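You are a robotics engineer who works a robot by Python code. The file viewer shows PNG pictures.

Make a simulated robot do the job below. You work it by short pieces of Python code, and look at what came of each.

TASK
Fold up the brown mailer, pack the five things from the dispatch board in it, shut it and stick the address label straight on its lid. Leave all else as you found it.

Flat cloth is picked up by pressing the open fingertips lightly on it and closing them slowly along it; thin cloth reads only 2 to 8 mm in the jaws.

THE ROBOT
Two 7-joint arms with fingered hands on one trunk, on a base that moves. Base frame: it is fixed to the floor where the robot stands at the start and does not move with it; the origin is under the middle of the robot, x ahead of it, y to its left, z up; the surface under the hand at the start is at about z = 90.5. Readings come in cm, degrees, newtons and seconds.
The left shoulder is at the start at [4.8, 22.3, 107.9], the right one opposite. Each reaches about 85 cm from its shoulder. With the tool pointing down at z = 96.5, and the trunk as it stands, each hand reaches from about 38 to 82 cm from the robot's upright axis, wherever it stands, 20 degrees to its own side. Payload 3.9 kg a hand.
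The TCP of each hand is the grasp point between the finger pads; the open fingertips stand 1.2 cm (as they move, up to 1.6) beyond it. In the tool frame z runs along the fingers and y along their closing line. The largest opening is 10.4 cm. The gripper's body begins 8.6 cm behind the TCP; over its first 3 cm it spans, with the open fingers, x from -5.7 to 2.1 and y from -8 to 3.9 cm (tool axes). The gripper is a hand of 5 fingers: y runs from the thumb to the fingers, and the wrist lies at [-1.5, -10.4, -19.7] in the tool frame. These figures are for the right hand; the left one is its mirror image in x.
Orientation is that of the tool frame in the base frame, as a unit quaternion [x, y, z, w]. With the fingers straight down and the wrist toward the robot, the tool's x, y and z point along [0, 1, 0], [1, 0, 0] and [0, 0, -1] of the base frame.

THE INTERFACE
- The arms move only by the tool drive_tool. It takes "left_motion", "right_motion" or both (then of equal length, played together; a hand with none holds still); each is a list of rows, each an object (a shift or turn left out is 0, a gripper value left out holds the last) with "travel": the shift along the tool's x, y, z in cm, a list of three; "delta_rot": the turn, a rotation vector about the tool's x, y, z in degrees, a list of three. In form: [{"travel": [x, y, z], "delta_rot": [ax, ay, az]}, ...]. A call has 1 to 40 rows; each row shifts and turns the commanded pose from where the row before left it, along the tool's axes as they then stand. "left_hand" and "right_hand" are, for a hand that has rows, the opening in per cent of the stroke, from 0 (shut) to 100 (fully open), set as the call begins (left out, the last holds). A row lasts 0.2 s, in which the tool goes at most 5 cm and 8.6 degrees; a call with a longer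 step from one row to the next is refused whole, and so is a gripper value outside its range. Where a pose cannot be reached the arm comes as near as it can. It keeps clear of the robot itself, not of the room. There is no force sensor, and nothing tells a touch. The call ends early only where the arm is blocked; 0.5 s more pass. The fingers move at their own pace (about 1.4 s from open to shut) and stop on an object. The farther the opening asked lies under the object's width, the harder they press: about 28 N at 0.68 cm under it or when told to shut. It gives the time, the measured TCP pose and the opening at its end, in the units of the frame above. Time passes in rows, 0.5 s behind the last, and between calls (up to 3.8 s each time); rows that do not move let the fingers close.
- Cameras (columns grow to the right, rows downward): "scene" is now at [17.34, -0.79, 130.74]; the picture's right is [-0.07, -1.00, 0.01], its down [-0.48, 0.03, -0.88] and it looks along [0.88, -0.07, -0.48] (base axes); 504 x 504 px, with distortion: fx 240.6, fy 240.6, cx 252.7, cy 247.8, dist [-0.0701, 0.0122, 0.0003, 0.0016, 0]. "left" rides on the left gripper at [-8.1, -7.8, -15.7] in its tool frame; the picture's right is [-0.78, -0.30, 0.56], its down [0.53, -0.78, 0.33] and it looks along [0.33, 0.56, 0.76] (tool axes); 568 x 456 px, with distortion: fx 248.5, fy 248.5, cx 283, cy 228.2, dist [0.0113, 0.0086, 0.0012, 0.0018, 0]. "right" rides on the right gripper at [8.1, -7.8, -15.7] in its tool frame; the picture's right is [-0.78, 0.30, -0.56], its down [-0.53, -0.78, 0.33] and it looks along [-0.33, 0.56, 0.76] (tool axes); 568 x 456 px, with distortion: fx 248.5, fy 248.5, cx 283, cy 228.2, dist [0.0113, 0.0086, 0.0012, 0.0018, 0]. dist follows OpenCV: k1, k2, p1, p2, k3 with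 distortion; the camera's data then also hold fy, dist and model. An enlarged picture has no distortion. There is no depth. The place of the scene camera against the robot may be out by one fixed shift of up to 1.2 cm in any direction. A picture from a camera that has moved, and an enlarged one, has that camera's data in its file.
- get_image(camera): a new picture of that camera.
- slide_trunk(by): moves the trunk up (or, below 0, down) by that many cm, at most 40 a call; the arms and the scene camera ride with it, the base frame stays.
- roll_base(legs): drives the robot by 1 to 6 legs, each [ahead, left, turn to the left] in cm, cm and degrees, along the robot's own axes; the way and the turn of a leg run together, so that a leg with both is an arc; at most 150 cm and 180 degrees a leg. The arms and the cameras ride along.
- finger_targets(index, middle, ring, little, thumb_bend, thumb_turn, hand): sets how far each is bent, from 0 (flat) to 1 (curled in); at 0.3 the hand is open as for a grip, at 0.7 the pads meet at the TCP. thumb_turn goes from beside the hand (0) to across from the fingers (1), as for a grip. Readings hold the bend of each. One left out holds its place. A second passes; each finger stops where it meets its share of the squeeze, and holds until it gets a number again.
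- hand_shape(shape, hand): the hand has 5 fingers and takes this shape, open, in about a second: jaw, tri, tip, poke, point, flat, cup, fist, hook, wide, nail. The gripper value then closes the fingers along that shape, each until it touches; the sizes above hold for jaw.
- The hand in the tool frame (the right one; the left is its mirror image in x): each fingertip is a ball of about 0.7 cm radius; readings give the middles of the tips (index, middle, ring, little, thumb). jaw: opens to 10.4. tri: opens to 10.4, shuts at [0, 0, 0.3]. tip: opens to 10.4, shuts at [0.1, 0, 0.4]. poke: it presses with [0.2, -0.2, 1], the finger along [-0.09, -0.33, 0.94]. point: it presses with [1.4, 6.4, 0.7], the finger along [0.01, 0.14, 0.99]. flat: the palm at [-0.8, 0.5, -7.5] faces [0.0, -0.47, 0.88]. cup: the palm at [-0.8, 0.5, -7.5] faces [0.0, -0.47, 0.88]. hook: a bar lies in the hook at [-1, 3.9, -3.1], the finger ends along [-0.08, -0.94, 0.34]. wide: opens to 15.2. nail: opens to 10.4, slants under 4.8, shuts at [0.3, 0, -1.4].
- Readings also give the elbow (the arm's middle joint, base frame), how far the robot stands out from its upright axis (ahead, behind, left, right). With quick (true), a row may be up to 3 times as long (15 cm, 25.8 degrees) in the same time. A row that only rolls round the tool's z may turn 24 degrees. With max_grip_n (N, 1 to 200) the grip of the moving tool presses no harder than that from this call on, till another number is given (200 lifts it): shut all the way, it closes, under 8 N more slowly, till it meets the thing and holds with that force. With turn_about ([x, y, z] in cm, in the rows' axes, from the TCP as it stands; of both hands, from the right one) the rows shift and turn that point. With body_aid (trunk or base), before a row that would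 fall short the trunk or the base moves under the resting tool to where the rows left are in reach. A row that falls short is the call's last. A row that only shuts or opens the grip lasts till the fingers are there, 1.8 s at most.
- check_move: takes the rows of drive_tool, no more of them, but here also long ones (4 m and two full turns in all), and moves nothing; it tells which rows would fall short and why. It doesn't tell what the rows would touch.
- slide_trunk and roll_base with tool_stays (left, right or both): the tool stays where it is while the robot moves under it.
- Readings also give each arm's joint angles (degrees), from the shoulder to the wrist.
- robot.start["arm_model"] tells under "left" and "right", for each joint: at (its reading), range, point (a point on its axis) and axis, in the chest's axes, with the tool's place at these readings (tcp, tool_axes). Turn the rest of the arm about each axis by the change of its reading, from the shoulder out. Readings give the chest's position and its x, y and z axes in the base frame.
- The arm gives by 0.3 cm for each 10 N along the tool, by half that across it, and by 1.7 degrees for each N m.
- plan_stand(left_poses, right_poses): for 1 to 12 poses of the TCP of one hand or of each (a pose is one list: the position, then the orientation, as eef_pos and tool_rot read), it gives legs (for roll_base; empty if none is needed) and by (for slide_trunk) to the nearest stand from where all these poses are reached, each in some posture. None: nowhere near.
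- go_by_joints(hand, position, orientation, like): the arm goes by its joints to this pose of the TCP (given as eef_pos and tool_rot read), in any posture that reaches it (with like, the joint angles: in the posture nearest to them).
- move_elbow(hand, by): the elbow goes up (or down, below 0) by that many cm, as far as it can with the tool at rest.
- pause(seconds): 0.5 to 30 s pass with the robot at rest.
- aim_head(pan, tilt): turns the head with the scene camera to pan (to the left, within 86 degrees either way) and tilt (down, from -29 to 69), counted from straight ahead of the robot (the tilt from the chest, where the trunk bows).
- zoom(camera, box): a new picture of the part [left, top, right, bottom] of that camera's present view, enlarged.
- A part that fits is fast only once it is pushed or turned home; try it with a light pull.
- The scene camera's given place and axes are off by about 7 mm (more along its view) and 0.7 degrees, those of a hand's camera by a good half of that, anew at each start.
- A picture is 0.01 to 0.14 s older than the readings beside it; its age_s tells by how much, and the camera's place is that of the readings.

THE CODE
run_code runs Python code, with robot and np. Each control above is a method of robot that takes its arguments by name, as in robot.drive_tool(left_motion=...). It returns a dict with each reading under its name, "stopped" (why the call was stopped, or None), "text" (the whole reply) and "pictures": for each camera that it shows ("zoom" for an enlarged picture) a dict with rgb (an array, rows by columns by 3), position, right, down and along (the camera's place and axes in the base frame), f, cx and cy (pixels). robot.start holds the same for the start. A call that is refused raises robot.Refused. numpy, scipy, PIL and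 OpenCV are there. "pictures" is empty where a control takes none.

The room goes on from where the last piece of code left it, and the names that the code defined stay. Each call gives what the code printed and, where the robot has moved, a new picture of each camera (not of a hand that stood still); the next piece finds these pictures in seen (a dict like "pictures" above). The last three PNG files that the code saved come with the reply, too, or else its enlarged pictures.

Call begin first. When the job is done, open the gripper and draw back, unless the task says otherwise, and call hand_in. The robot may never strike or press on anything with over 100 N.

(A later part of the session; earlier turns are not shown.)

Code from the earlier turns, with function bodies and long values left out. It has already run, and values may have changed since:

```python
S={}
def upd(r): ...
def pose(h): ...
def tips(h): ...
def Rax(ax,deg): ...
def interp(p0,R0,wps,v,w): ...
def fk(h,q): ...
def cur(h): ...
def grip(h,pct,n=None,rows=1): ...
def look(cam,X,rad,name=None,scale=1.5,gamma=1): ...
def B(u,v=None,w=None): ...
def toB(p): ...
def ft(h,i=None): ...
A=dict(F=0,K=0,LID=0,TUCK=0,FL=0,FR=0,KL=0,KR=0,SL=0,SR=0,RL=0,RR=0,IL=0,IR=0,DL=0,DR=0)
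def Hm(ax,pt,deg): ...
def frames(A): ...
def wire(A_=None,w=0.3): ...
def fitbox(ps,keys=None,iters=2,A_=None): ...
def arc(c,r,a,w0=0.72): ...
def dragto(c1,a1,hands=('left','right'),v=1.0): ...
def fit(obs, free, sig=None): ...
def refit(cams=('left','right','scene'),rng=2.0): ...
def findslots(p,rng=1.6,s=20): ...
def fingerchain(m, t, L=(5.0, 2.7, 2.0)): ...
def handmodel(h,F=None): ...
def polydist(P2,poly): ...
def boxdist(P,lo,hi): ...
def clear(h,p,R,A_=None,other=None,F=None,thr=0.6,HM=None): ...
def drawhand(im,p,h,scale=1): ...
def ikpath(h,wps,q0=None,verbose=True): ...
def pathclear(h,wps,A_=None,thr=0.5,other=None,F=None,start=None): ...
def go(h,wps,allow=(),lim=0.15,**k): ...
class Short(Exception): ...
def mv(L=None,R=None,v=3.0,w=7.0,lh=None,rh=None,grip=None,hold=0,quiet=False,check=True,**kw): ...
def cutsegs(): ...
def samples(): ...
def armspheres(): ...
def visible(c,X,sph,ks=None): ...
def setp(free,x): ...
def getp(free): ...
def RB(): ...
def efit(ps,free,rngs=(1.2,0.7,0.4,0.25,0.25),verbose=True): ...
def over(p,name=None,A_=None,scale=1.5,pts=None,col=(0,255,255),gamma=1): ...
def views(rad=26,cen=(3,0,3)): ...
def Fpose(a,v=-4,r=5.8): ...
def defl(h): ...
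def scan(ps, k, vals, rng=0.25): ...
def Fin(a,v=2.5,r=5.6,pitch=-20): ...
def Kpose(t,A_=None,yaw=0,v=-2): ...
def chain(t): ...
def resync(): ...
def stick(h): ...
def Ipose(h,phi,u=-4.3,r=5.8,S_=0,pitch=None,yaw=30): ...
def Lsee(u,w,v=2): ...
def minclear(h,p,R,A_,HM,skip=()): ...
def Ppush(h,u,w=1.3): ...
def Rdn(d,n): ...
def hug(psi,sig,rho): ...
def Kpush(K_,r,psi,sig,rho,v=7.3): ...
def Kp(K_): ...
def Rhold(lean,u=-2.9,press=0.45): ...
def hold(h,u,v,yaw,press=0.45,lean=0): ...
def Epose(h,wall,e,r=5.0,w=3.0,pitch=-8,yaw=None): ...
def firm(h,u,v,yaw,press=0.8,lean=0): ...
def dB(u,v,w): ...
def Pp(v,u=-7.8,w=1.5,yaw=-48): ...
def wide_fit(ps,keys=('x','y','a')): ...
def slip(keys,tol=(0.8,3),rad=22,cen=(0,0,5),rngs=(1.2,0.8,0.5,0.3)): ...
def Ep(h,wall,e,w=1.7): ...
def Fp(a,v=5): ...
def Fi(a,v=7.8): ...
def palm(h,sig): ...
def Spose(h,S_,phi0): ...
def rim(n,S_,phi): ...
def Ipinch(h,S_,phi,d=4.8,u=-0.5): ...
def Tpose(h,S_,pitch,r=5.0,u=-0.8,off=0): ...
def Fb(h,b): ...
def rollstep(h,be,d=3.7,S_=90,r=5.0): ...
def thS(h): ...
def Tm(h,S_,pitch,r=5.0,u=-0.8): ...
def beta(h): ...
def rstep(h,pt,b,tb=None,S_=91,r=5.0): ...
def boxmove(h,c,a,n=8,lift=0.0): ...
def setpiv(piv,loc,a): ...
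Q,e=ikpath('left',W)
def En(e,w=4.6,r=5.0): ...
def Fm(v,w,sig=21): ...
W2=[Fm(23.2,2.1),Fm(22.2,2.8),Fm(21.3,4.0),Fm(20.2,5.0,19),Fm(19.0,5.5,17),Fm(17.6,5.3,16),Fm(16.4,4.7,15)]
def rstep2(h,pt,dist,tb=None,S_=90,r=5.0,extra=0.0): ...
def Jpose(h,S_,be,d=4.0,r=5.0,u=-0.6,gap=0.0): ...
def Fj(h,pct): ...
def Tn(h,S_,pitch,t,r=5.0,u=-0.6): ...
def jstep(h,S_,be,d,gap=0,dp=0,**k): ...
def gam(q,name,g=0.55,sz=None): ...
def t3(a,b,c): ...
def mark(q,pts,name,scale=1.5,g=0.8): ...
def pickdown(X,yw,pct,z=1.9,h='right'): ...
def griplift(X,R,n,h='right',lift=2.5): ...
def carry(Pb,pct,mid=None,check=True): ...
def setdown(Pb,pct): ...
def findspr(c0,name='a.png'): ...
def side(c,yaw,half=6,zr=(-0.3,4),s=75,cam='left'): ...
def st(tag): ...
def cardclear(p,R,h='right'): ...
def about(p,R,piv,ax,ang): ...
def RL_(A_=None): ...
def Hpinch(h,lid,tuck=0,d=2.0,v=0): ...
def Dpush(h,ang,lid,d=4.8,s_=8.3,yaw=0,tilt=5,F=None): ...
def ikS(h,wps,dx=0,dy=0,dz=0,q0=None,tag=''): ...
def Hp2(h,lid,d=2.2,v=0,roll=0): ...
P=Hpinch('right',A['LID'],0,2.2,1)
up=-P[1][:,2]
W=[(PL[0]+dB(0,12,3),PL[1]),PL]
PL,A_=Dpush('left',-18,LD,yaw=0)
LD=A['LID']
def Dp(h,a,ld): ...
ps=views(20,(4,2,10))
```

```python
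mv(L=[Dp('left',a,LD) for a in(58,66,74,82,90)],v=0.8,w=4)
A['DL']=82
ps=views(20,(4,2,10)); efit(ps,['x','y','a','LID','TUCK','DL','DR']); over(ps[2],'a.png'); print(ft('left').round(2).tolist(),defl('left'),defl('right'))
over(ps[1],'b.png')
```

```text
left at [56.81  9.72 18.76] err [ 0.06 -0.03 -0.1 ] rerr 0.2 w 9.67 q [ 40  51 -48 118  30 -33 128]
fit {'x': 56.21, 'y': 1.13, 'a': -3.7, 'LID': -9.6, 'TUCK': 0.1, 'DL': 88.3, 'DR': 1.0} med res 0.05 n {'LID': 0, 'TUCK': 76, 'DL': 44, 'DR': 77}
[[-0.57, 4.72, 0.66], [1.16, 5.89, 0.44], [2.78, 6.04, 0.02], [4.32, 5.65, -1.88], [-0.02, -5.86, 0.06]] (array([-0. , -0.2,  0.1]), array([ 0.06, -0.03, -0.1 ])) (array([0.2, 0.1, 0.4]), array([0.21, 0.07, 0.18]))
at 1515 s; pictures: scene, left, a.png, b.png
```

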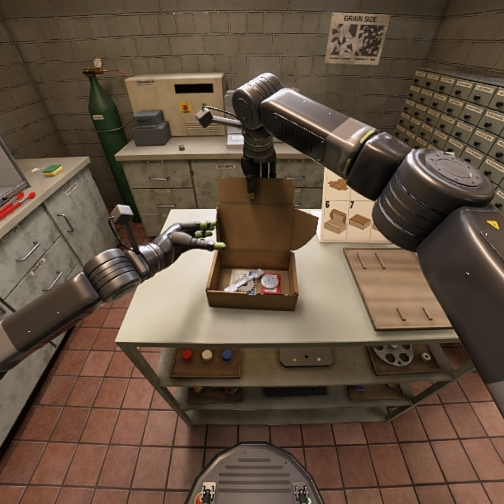

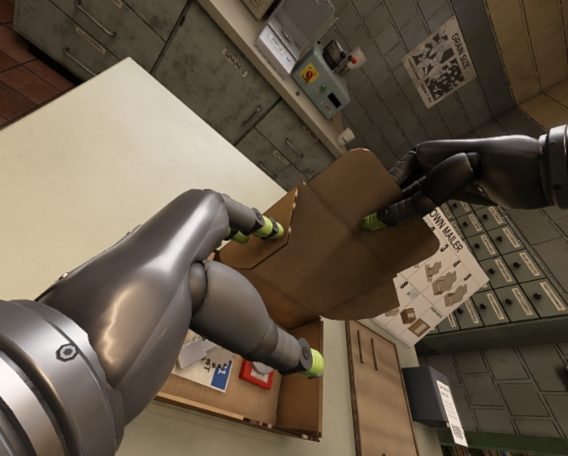

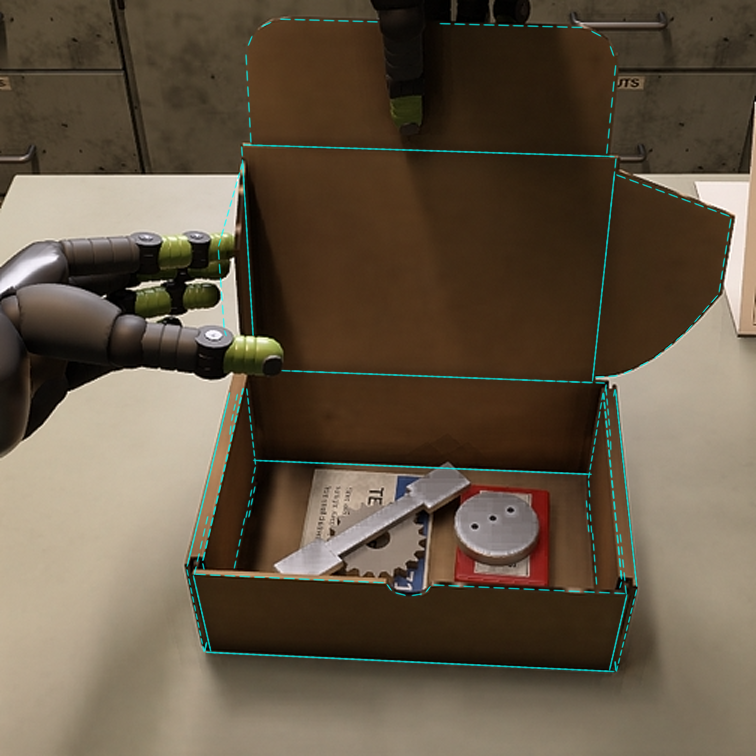

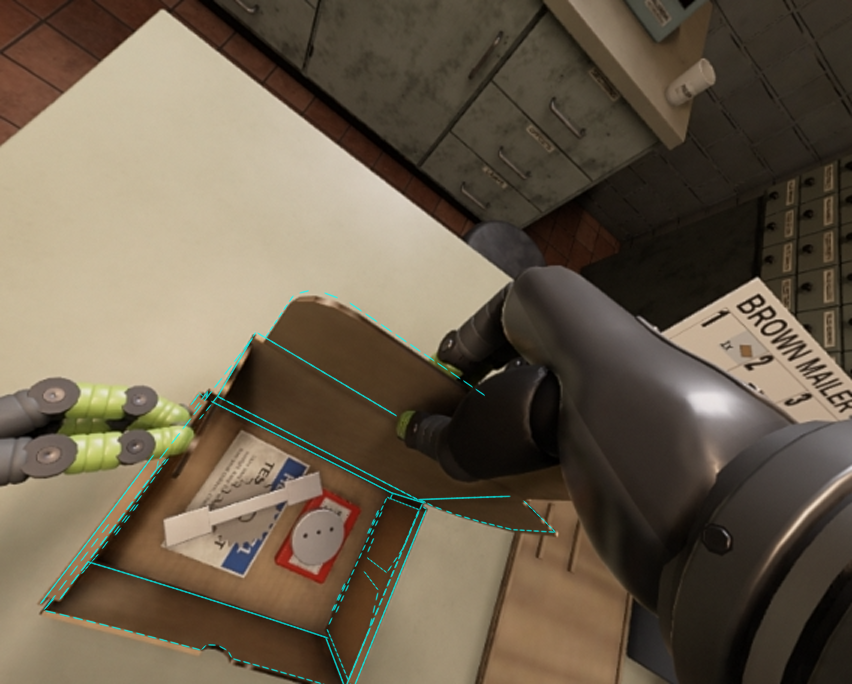

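```python
scan(ps,'DL',np.arange(80,110,1.)); efit(ps,['DL'],rngs=(0.4,0.25))
p,R=cur('left')
mv(L=[Dp('left',a,LD) for a in(80,70,60)],v=1.0,w=5)
p,R=cur('left'); mv(L=[(p+dB(-2,9,1),R)],v=2.5)
ps=views(20,(4,2,10)); scan(ps,'DL',np.arange(40,100,1.)); efit(ps,['x','y','a','LID','TUCK','DL','DR'],rngs=(0.6,0.4,0.25)); over(ps[2],'a.png'); over(ps[1],'b.png')
```

```text
fit {'DL': 95.8} med res 0.05 n {'DL': 54}
left at [57.62 12.56 18.69] err [ 0.19  0.02 -0.05] rerr 0.2 w 9.67 q [ 52  59 -62 110  56 -15 111]
left at [55.94 21.68 19.72] err [-0.08  0.03 -0.02] rerr 0.2 w 9.67 q [ 49  72 -59 108 119 -13  50]
fit {'x': 56.2, 'y': 1.14, 'a': -3.9, 'LID': -9.4, 'TUCK': 0.5, 'DL': 62.0, 'DR': 0.1} med res 0.04 n {'LID': 0, 'TUCK': 78, 'DL': 78, 'DR': 78}
at 1521 s; pictures: scene, left, a.png, b.png
```

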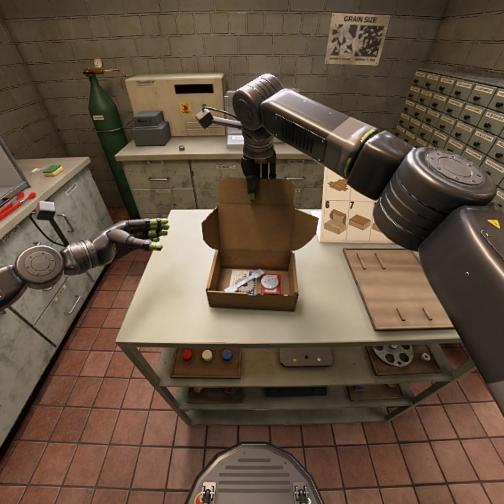

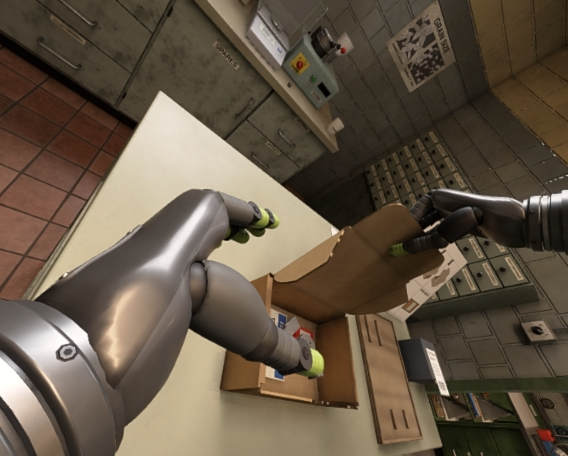

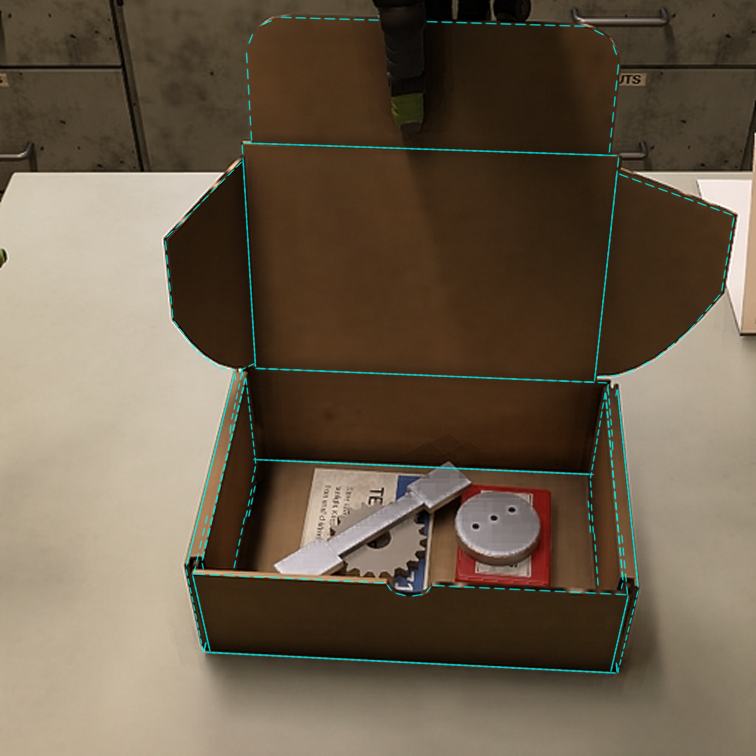

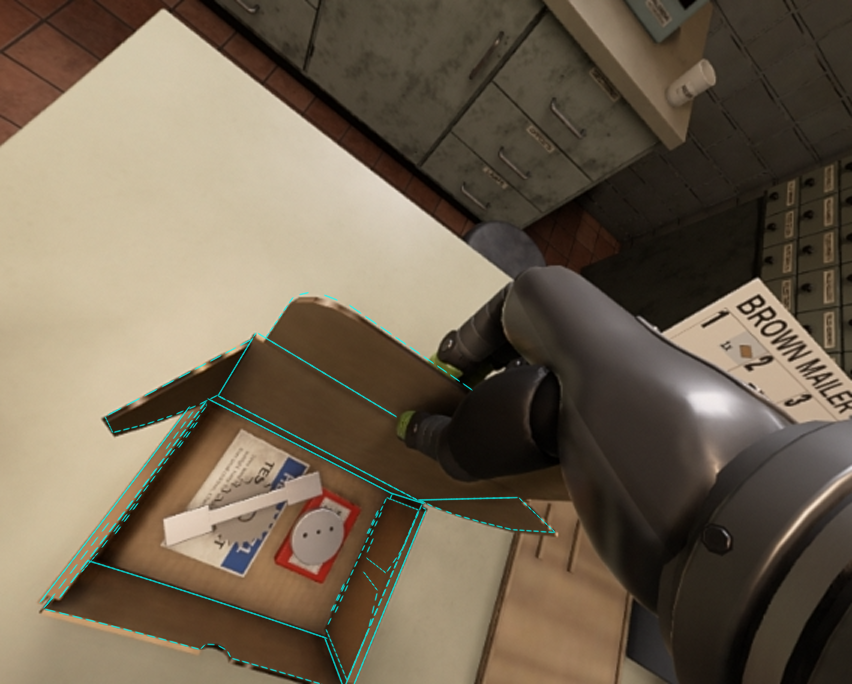

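```python
grip('right',45,rows=3)
p,R=cur('right'); up=-R[:,2]
mv(R=[(p+up*8,R),(p+up*10+dB(-10,-18,0),R)],v=3.5)
p,R=cur('left'); mv(L=[(p+dB(-3,3,8),R)],lh=45,v=3.5)
ps=views(20,(4,2,10)); efit(ps,['x','y','a','LID','TUCK','DL','DR'],rngs=(0.8,0.5,0.3,0.25))
P=Hpinch('left',A['LID'],0,2.2,-1); up=-P[1][:,2]
W=[(P[0]+up*11+dB(-7,10,0),P[1]),(P[0]+up*7,P[1])]
print(pathclear('left',W)); ikS('left',interp(*cur('left'),W+[P],4,8))
PR=Dpush('right',-18,-9,yaw=0)[0]; W2=[(PR[0]+dB(-2,-10,6),PR[1]),(PR[0]+dB(0,-6,1),PR[1]),PR]
print(pathclear('right',W2,other=False),[cardclear(*w) for w in W2]); Q=ikS('right',interp(*cur('right'),W2+[Dp('right',a,-9) for a in range(-10,91,10)],4,8)); print(Q[::4].round())
```

```text
Traceback (most recent call last):
  File "code218", line 3, in <module>
    mv(R=[(p+up*8,R),(p+up*10+dB(-10,-18,0),R)],v=3.5)
    ~~^^^^^^^^^^^^^^^^^^^^^^^^^^^^^^^^^^^^^^^^^^^^^^^^
  File "code43", line 30, in mv
    raise Short('%s %s; at %s'%(r.get('stopped'),extra,{h:pose(h)[0] for h in paths}))
Short: None ['right hand out of reach, approached as far as the arm can: row 3 (row 3: joint 4 at its end (1 is at the shoulder); short by 0.5 cm and 0.0 degrees)']; at {'right': array([68.56,  1.41, 30.24])}
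at 1527 s; pictures: scene, right
```

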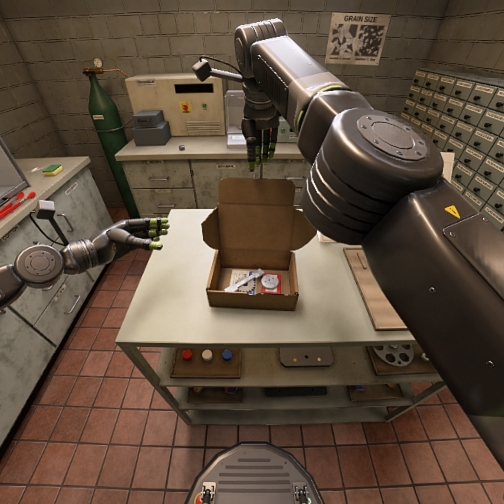

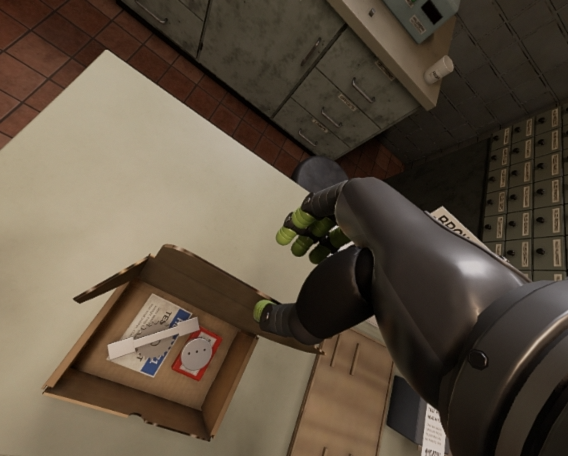

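```python
p,R=pose('right')
mv(R=[(p+dB(-2,-2,0.7),R),(p+dB(-10,-18,2),R)],v=3)
p,R=cur('left'); mv(L=[(p+dB(-3,3,8),R)],lh=45,v=3.5)
resync()
ps=views(20,(4,2,10)); efit(ps,['x','y','a','LID','TUCK','DL','DR'],rngs=(0.8,0.5,0.3,0.25))
P=Hpinch('left',A['LID'],0,2.2,-1); up=-P[1][:,2]
W=[(P[0]+up*9+dB(-7,10,0),P[1]),(P[0]+up*6.5,P[1])]
print(pathclear('left',W)); ikS('left',interp(*cur('left'),W+[P],4,8))
PR=Dpush('right',-18,-9,yaw=0)[0]; W2=[(PR[0]+dB(-2,-10,6),PR[1]),(PR[0]+dB(0,-6,1),PR[1]),PR]
print(pathclear('right',W2,other=False),[cardclear(*w) for w in W2]); Q=ikS('right',interp(*cur('right'),W2+[Dp('right',a,-9) for a in range(-10,91,10)],4,8)); print(Q[::4].round())
```

```text
right at [ 57.12 -16.05  32.43] err [-0.23 -0.18  0.19] rerr 0.5 w 4.48 q [107  34 -77  84  81 -98  51]
left at [53.09 24.84 27.74] err [-0.14 -0.01 -0.  ] rerr 0.3 w 5.3 q [ 53  82 -53 114 124 -20  56]
fit {'x': 56.25, 'y': 1.14, 'a': -4.1, 'LID': -7.8, 'TUCK': -0.8, 'DL': 61.2, 'DR': -0.8} med res 0.03 n {'LID': 0, 'TUCK': 108, 'DL': 59, 'DR': 78}
{'HAND:cam-cam': 2.4}
 left worst 0.0 q0 [ 60.  78. -55. 112. 110. -29.  65.] q1 [ 98.   1. -83.  48.  73. -82.  43.]
{'DR:t0': -0.7, 'DR:t1': -0.7, 'DR:t2': -0.7, 'DR:f0': -0.3, 'DR:f1': 0.0, 'DR:f2': 0.0, 'DR:t3': -0.3} [(19.84, np.str_('f2'), array([ 62.5, -28.1,  20. ])), (15.63, np.str_('f2'), array([ 64.7, -24.3,  15. ])), (15.05, np.str_('f2'), array([ 65.2, -18.3,  14. ]))]
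 right worst 0.0 q0 [102.  38. -73.  86.  82. -94.  53.] q1 [ 26.  38. -33. 123.  21. -46. 122.]
[[102.  38. -73.  86.  82. -94.  53.]
 [ 86.  55. -63.  92.  94. -71.  57.]
 [ 62.  65. -54.  93. 117. -44.  46.]
 [ 45.  56. -46.  87. 131. -32.  30.]
 [ 47.  55. -54.  94. 125. -23.  37.]
 [ 38.  56. -46. 111.  59. -19. 101.]
 [ 27.  42. -33. 122.  26. -41. 120.]]
at 1534 s; pictures: scene, right, left, 2429_zoom.png
```

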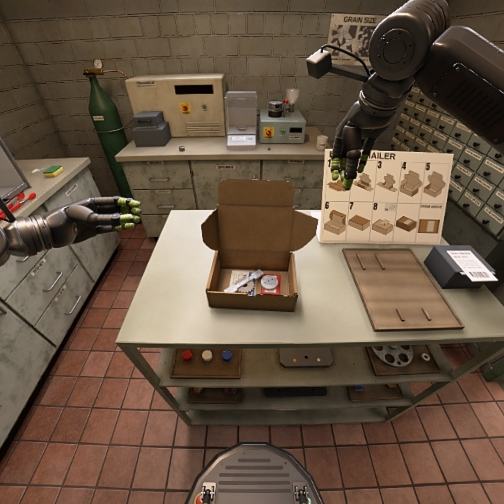

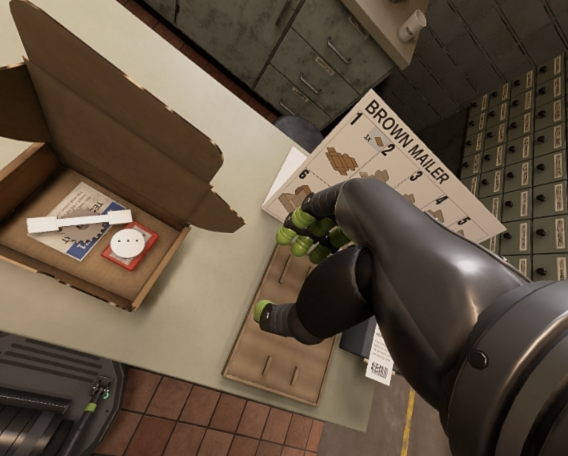

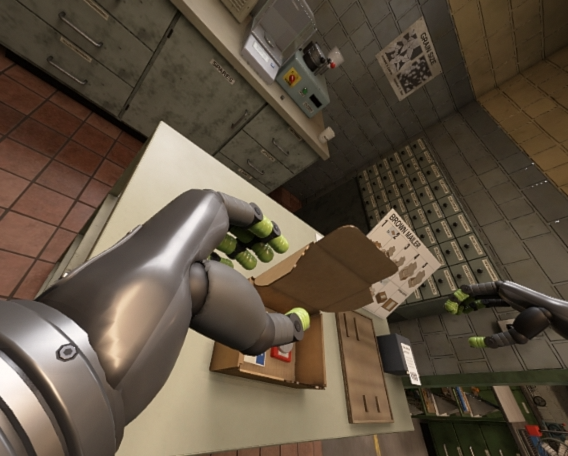

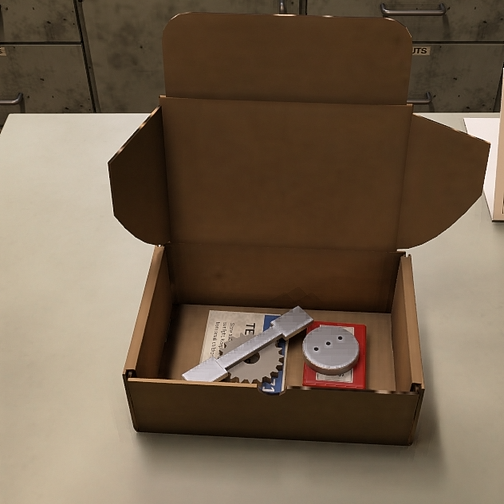

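```python
A['TUCK']=0; A['DR']=0
mv(R=[W2[0]],rh=100,v=3.5,w=7)
LD=A['LID']
go('left',W,v=4,w=7); go('left',[P],v=2)
grip('left',0,12,rows=3); print(S['left_width'],ft('left').round(2).tolist())
PR=Dpush('right',-18,LD,yaw=0)[0]
go('right',[(PR[0]+dB(0,-6,1),PR[1]),PR],v=2.5)
ps=views(20,(4,-2,10)); efit(ps,['x','y','a','LID','TUCK','DL','DR']); over(ps[2],'a.png')
```

```text
right at [ 58.27 -23.3   23.55] err [-0.06  0.11  0.08] rerr 0.2 w 10.07 q [ 46  65 -44  92 134 -36  33]
left at [67.62 -0.75 29.49] err [-0.11 -0.07  0.19] rerr 0.1 w 4.66 q [107  -5 -84  33  81 -84  34]
left at [66.57 -0.68 23.04] err [ 0.08 -0.08  0.12] rerr 0.1 w 4.66 q [101   2 -86  49  77 -81  44]
0.0 [[-0.53, 0.25, 0.38], [1.12, 0.39, 0.23], [2.71, 0.34, 0.07], [4.3, 0.24, -1.18], [-0.03, -1.0, 0.27]]
right at [ 60.81 -13.59  17.4 ] err [-0.01 -0.02 -0.04] rerr 0.4 w 10.07 q [ 48  52 -54  92 124 -23  36]
fit {'x': 56.21, 'y': 1.13, 'a': -4.2, 'LID': -7.5, 'TUCK': -0.2, 'DL': 61.5, 'DR': -1.4} med res 0.05 n {'LID': 0, 'TUCK': 74, 'DL': 76, 'DR': 66}
at 1549 s; pictures: scene, right, left, a.png
```

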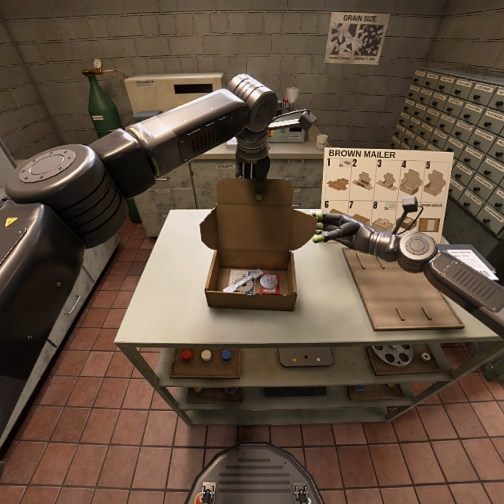

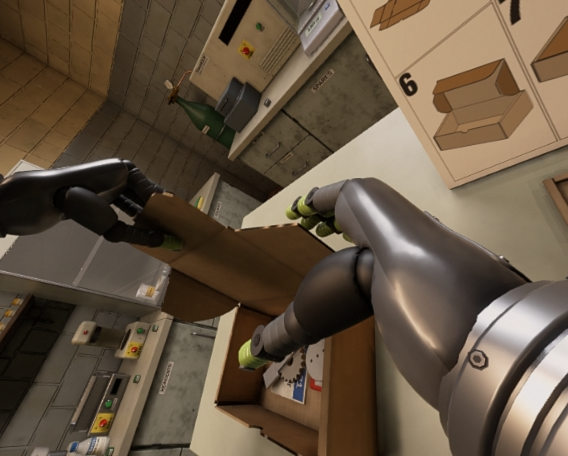

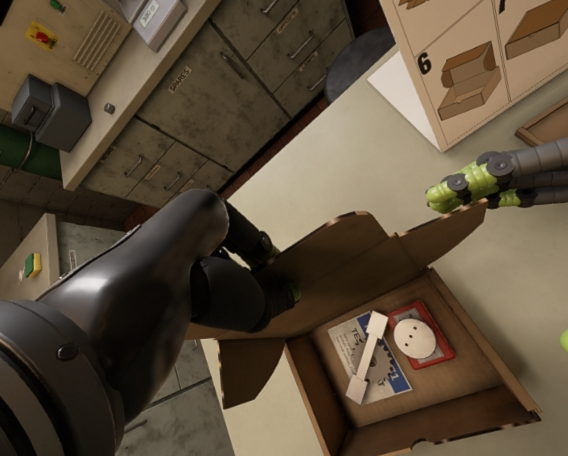

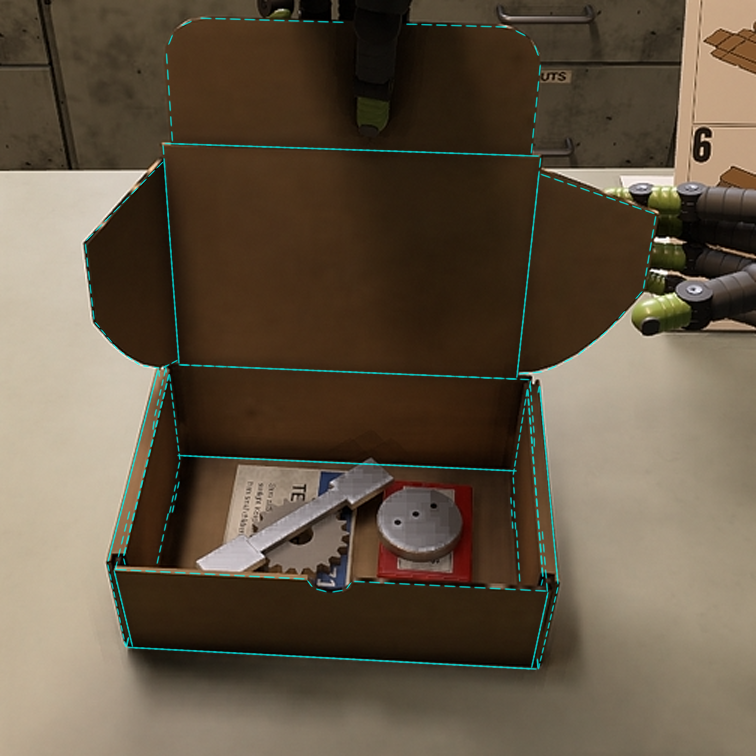

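```python
LD=A['LID']
mv(R=[Dp('right',a,LD) for a in(-10,-3,5,12,20,28,36,44,50,58,66,74,82,87)],v=0.8,w=4)
ps=views(20,(4,-2,10)); scan(ps,'DR',np.arange(70,110,1.)); efit(ps,['x','y','a','LID','TUCK','DL','DR'],rngs=(0.5,0.3,0.25)); over(ps[2],'a.png'); over(ps[0],'b.png'); print(ft('right').round(2).tolist())
```

```text
right at [55.34 -7.97 18.44] err [ 0.28 -0.25 -0.12] rerr 0.4 w 10.12 q [ 105   50 -131  124  159   45   32]
fit {'x': 56.2, 'y': 1.27, 'a': -4.5, 'LID': -7.0, 'TUCK': -2.0, 'DL': 60.8, 'DR': 86.6} med res 0.04 n {'LID': 0, 'TUCK': 82, 'DL': 76, 'DR': 57}
[[0.52, 5.02, 0.54], [-1.08, 5.91, 0.39], [-2.78, 6.01, -0.05], [-4.29, 5.63, -1.94], [0.07, -6.0, 0.23]]
at 1553 s; pictures: scene, right, a.png, b.png
```

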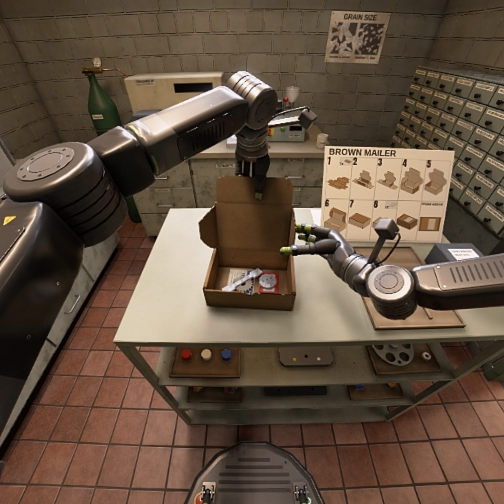

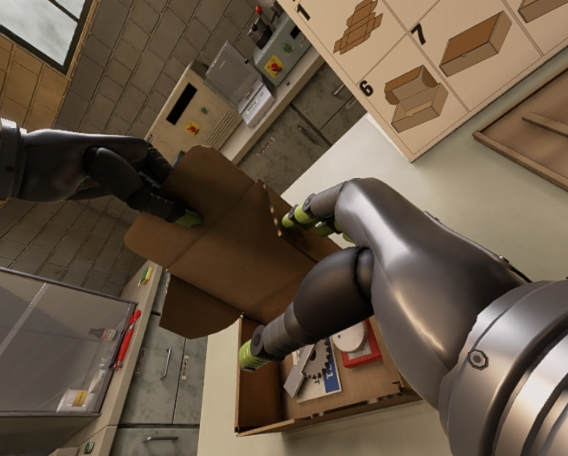

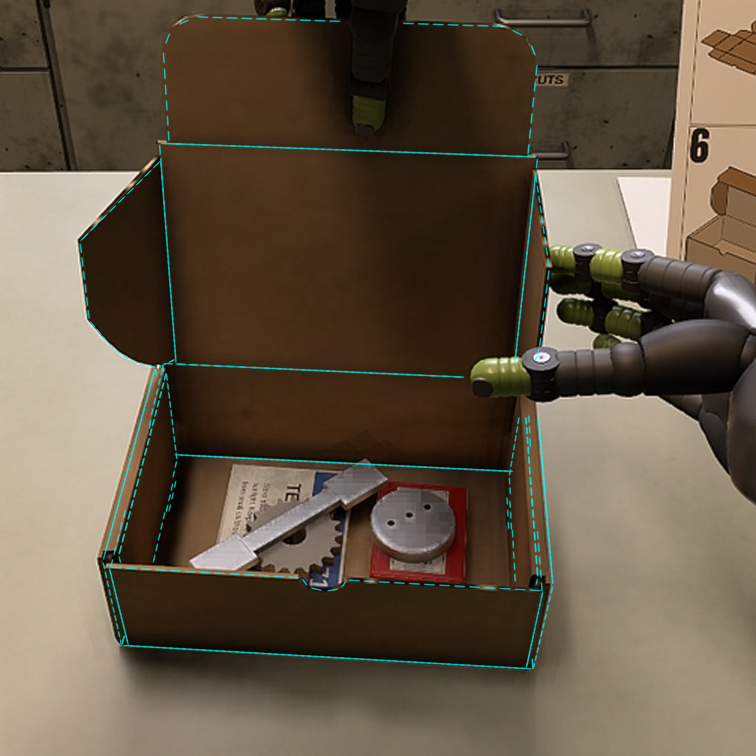

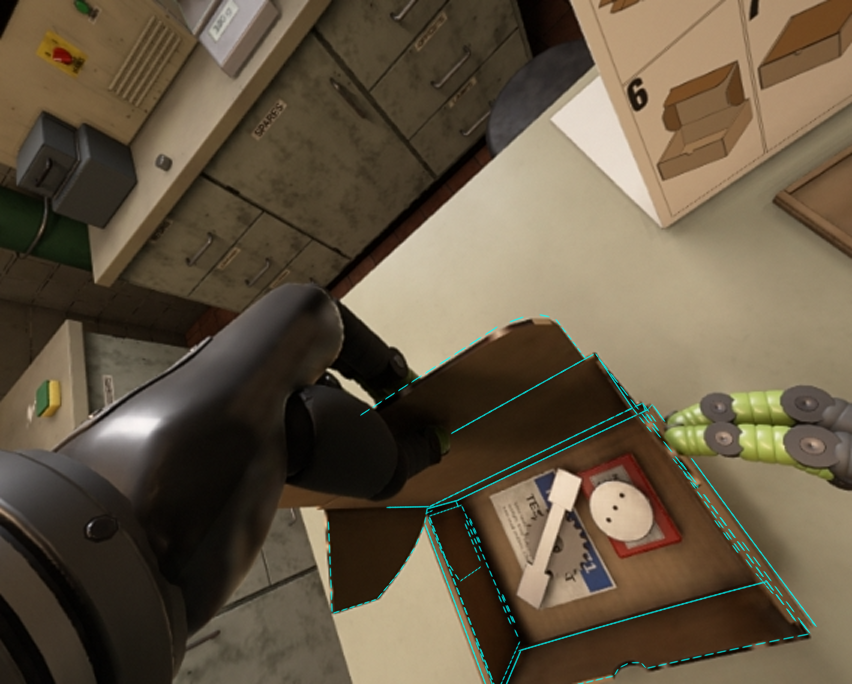

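```python
mv(R=[Dp('right',a,LD) for a in(91,95)],v=0.8,w=4)
A['DR']=95; ps=views(20,(4,-2,10)); scan(ps,'DR',np.arange(80,110,1.)); efit(ps,['x','y','a','LID','TUCK','DL','DR'],rngs=(0.4,0.3,0.25))
mv(R=[Dp('right',a,LD) for a in(85,75,62)],v=1.0,w=5)
p,R=cur('right'); mv(R=[(p+dB(-2,-9,1),R)],v=2.5)
ps=views(20,(4,-2,10)); scan(ps,'DR',np.arange(40,100,1.)); efit(ps,['x','y','a','LID','TUCK','DL','DR'],rngs=(0.6,0.4,0.25)); over(ps[2],'a.png')
```

```text
right at [55.17 -6.86 18.52] err [ 0.06 -0.04 -0.04] rerr 0.3 w 10.18 q [ 105   47 -130  125  162   50   31]
fit {'x': 56.21, 'y': 1.33, 'a': -4.7, 'LID': -6.6, 'TUCK': -2.9, 'DL': 61.1, 'DR': 99.3} med res 0.04 n {'LID': 0, 'TUCK': 81, 'DL': 77, 'DR': 56}
right at [55.23 -9.9  18.52] err [-0.03  0.02  0.04] rerr 0.1 w 10.13 q [ 103   56 -128  120  149   32   36]
right at [ 52.49 -18.73  19.55] err [-0.05 -0.01  0.07] rerr 0.1 w 10.13 q [ 100   75 -124  121  135   16   42]
fit {'x': 56.27, 'y': 1.25, 'a': -5.1, 'LID': -6.4, 'TUCK': -2.7, 'DL': 60.9, 'DR': 59.4} med res 0.04 n {'LID': 0, 'TUCK': 77, 'DL': 76, 'DR': 73}
at 1558 s; pictures: scene, right, a.png
```

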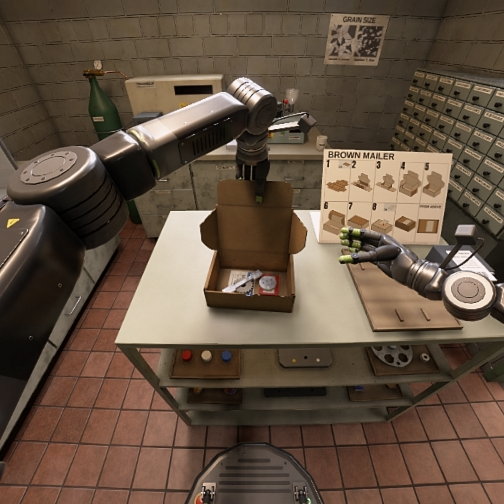

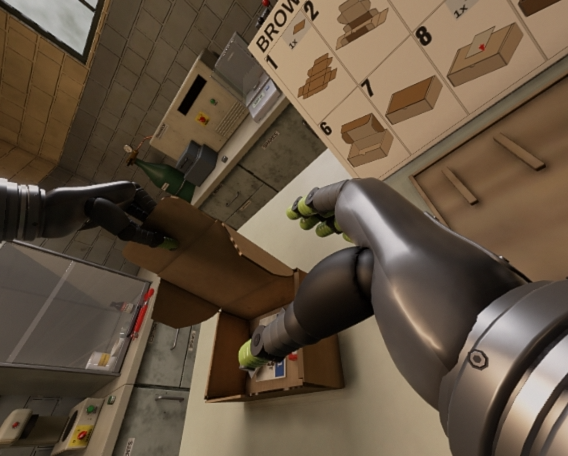

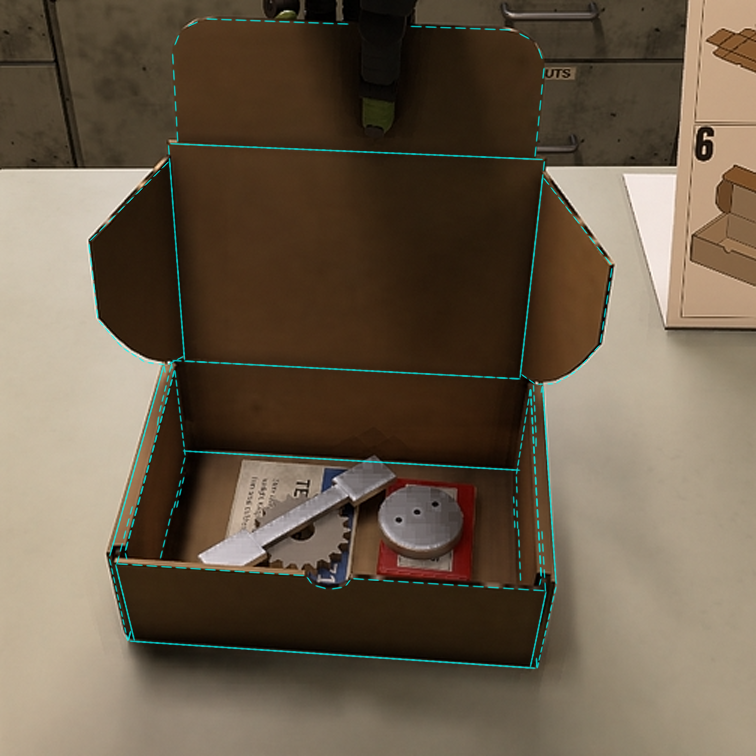

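```python
def Hp(h,lid,tuck,d,v,sw=0):
    p,R=Hpinch(h,lid,tuck,d,v); return p,R@Rax([0,1,0],sw)
A['TUCK']=0; A['LID']=-7
for sw in(0,15,-15,-25):
  for lid in(-7,-15):
    Wt=[Hp('left',-7+(lid+7)*t/100,t,4.3,1,sw) for t in range(0,101,10)]
    Q=ikS('left',Wt,tag='sw%d lid%d'%(sw,lid)); print('   ',clear('left',*Wt[-1],{'LID':lid,'TUCK':100},thr=1.5), 'elbow',fk('left',Q[-1])[2] if 0 else '', toB(Wt[-1][0]+Wt[-1][1]@[1.5,-10.4,-19.7]))
print(fk('left',Q[-1]))
```

```text
sw0 lid-7 left worst 0.0 q0 [102.   5. -85.  50.  78. -81.  42.] q1 [  77.   17. -116.   93.  -54.  -98.  120.]
    {'TUCK:f0': 0.4, 'TUCK:f1': 1.1, 'TUCK:f2': 1.1, 'TUCK:f3': 0.3, 'TUCK:t0': -0.7, 'TUCK:t1': -0.5, 'TUCK:t2': -0.5, 'TUCK:t3': -0.7, 'TUCK:t4': 0.1, 'TUCK:th': 1.4} elbow  [-14.29   2.5   10.41]
sw0 lid-15 left worst 0.0 q0 [102.   5. -85.  50.  78. -81.  42.] q1 [  78.   19. -112.   95.  -46.  -91.  117.]
    {'TUCK:f0': 0.4, 'TUCK:f1': 1.1, 'TUCK:f2': 1.1, 'TUCK:f3': 0.3, 'TUCK:t0': -0.7, 'TUCK:t1': -0.5, 'TUCK:t2': -0.5, 'TUCK:t3': -0.7, 'TUCK:t4': 0.1, 'TUCK:th': 1.4} elbow  [-13.66   2.5   13.39]
sw15 lid-7 left worst 0.0 q0 [104.  -4. -91.  42.  73. -86.  35.] q1 [  81.    6. -123.   87.  -38. -114.  115.]
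    {'TUCK:f0': 0.4, 'TUCK:f1': 1.1, 'TUCK:f2': 1.1, 'TUCK:f3': 1.2, 'TUCK:t0': -0.7, 'TUCK:t1': -0.5, 'TUCK:t2': -0.5, 'TUCK:t3': -0.6, 'TUCK:t4': 0.1, 'TUCK:th': 1.4} elbow  [-14.    -2.65  10.41]
sw15 lid-15 left worst 0.0 q0 [104.  -4. -91.  42.  73. -86.  35.] q1 [  88.    5. -125.   89.  -24. -110.  118.]
    {'TUCK:f0': 0.4, 'TUCK:f1': 1.1, 'TUCK:f2': 1.1, 'TUCK:f3': 1.2, 'TUCK:t0': -0.7, 'TUCK:t1': -0.5, 'TUCK:t2': -0.5, 'TUCK:t3': -0.6, 'TUCK:t4': 0.1, 'TUCK:th': 1.4} elbow  [-13.38  -2.65  13.35]
sw-15 lid-7 left worst 0.0 q0 [ 98.  13. -80.  57.  81. -75.  47.] q1 [ 61.  28. -93.  94. -76. -70. 127.]
    {'TUCK:f0': 0.4, 'TUCK:f1': 1.1, 'TUCK:f2': 1.1, 'TUCK:f3': -0.3, 'TUCK:t0': -0.7, 'TUCK:t1': -0.5, 'TUCK:t2': -0.5, 'TUCK:t3': -0.7, 'TUCK:t4': 0.1, 'TUCK:th': 1.4} elbow  [-13.23   7.55  10.41]
sw-15 lid-15 left worst 0.0 q0 [ 98.  13. -80.  57.  81. -75.  47.] q1 [ 62.  29. -90.  96. -66. -63. 123.]
    {'TUCK:f0': 0.4, 'TUCK:f1': 1.1, 'TUCK:f2': 1.1, 'TUCK:f3': -0.3, 'TUCK:t0': -0.7, 'TUCK:t1': -0.5, 'TUCK:t2': -0.5, 'TUCK:t3': -0.7, 'TUCK:t4': 0.1, 'TUCK:th': 1.4} elbow  [-12.62   7.55  13.24]
sw-25 lid-7 left worst 0.0 q0 [ 94.  17. -76.  61.  84. -70.  50.] q1 [ 48.  30. -74.  92. -95. -50. 141.]
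    {'F:wrist': 1.1, 'TUCK:f0': 0.4, 'TUCK:f1': 1.1, 'TUCK:f2': 1.1, 'TUCK:f3': -0.3, 'TUCK:t0': -0.7, 'TUCK:t1': -0.5, 'TUCK:t2': -0.5, 'TUCK:t3': -0.7, 'TUCK:t4': 0.1, 'TUCK:th': 1.4, 'FL:wrist': 1.4, 'SL:wrist': 1.4} elbow  [-11.81  10.69  10.4 ]
sw-25 lid-15 left worst 0.0 q0 [ 94.  17. -76.  61.  84. -70.  50.] q1 [ 47.  29. -68.  94. -85. -41. 134.]
    {'TUCK:f0': 0.4, 'TUCK:f1': 1.1, 'TUCK:f2': 1.1, 'TUCK:f3': -0.3, 'TUCK:t0': -0.7, 'TUCK:t1': -0.5, 'TUCK:t2': -0.5, 'TUCK:t3': -0.7, 'TUCK:t4': 0.1, 'TUCK:th': 1.4} elbow  [-11.21  10.69  13.04]
(array([63.64,  1.59, 20.95]), array([[ 0.5 ,  0.14,  0.86],
       [ 0.87, -0.01, -0.5 ],
       [-0.06,  0.99, -0.13]]), [array([ 6.3 , 16.39, 33.63]), array([ 6.39, 23.34, 33.65]), array([12.68, 28.12, 27.8 ]), array([28.54, 37.63, 14.08]), array([35.06, 30.29, 12.94]), array([46.03, 12.9 , 13.07]), array([50.26, 10.66, 15.78])])
at 1558 s; pictures: none, as the robot has not moved
```

```python
grip('left',25,rows=2)
p,R=cur('left'); mv(L=[(p-R[:,2]*2.0,R)],v=1.2)
ps=views(20,(4,0,10)); efit(ps,['x','y','a','LID','TUCK'],rngs=(0.6,0.4,0.25))
l0,t0=A['LID'],A['TUCK']
def HT(t): return Hp('left',l0+(-14-l0)*max(t,0)/100,t,4.3,1,-10)
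mv(L=[HT(t0)],v=1,w=4); grip('left',0,14,rows=3)
mv(L=[HT(t) for t in range(5,51,5)],v=1,w=4)
A.update(LID=l0+(-14-l0)*.5,TUCK=45)
ps=views(20,(4,0,10)); efit(ps,['x','y','a','LID','TUCK']); over(ps[2],'a.png'); over(ps[1],'b.png'); print(ft('left').round(2).tolist(),defl('left'))
```

```text
left at [66.81 -0.79 25.02] err [-0.06 -0.16  0.13] rerr 0.2 w 2.49 q [102   1 -85  46  77 -82  42]
fit {'x': 56.28, 'y': 1.24, 'a': -5.2, 'LID': -6.8, 'TUCK': -0.3} med res 0.03 n {'LID': 0, 'TUCK': 80}
left at [66.83  1.28 25.  ] err [ 0.03 -0.   -0.03] rerr 0.2 w 2.49 q [ 99  10 -81  55  79 -78  45]
left at [64.05  1.39 25.06] err [-0.27 -0.12  0.97] rerr 0.8 w 0.0 q [ 90  29 -88 106  19 -64  88]
fit {'x': 56.33, 'y': 0.95, 'a': -3.7, 'LID': -5.1, 'TUCK': 43.4} med res 0.04 n {'LID': 0, 'TUCK': 31}
[[-0.64, 0.72, 0.34], [1.1, 0.55, 0.42], [2.71, 0.57, 0.13], [4.31, 0.62, -1.24], [0.03, -0.64, 0.29]] (array([ 0.1,  0.1, -0.8]), array([-0.27, -0.12,  0.97]))
at 1567 s; pictures: scene, left, a.png, b.png
```

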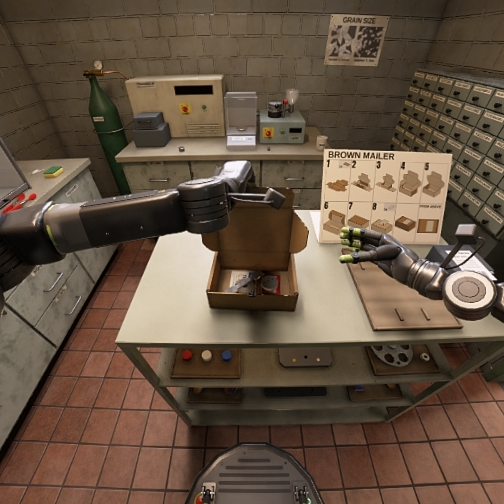

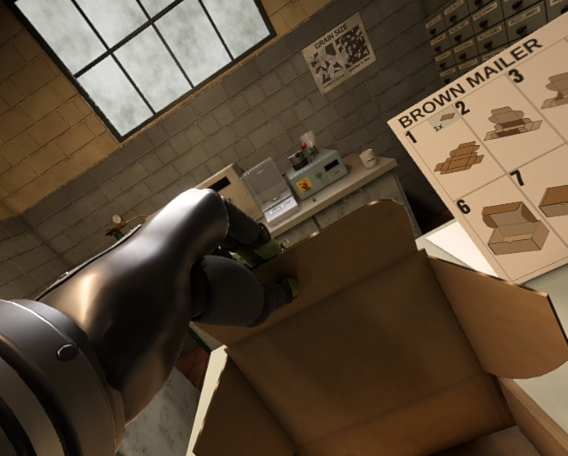

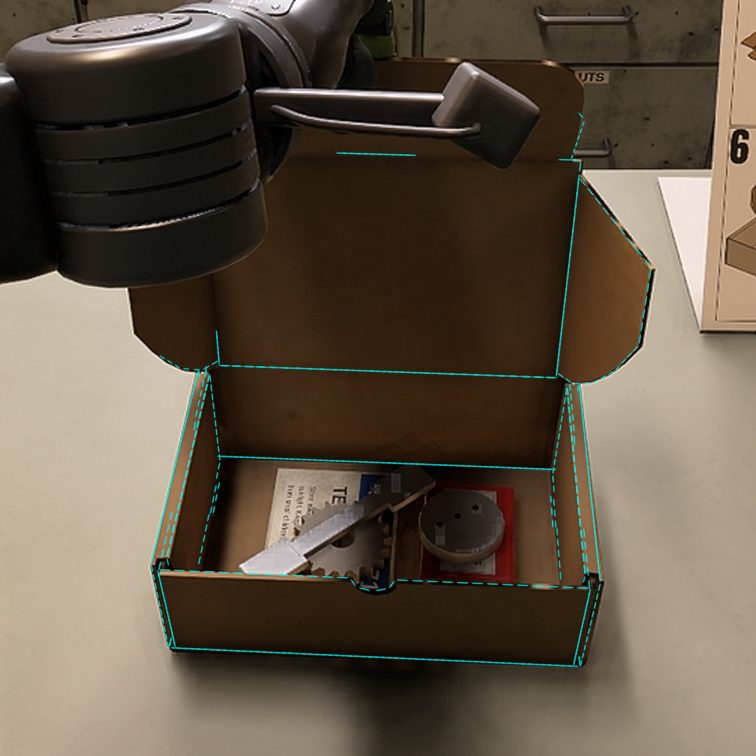

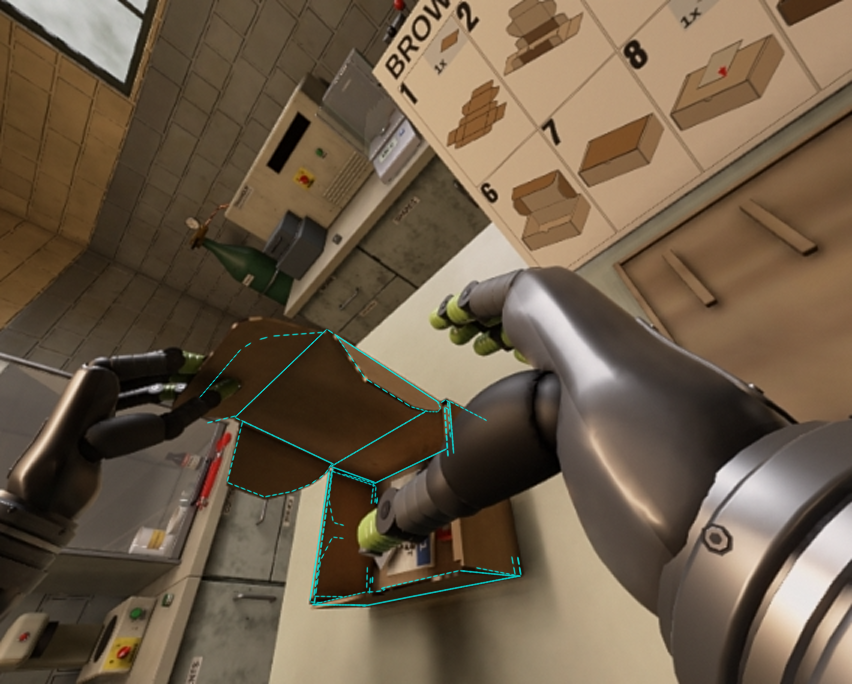

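```python
upd(robot.pause(seconds=1)); print(defl('left'))
ps=views(20,(4,0,12)); ps.append(look('right',B(7,0,20),9))
scan(ps,'TUCK',np.arange(0,60,1.)); efit(ps,['x','y','z','a','K','LID','TUCK'],rngs=(0.5,0.3,0.25)); over(ps[0],'a.png'); over(ps[3],'b.png')
T=frames(A)['TUCK']; print((toB(tips('left'))-T[:3,3])@T[:3,:3])
```

```text
(array([ 0.3, -0.2, -0.6]), array([-0.29, -0.13,  0.95]))
fit {'x': 56.3, 'y': 0.91, 'z': 0.12, 'a': -3.2, 'K': 87.2, 'LID': -5.4, 'TUCK': 22.1} med res 0.05 n {'K': 0, 'LID': 0, 'TUCK': 92}
[[32.19  0.19 -0.07]
 [31.76  1.88 -0.13]
 [31.76  3.52 -0.22]
 [32.76  5.35  0.06]
 [31.6   0.91  1.13]]
at 1568 s; pictures: scene, a.png, b.png
```

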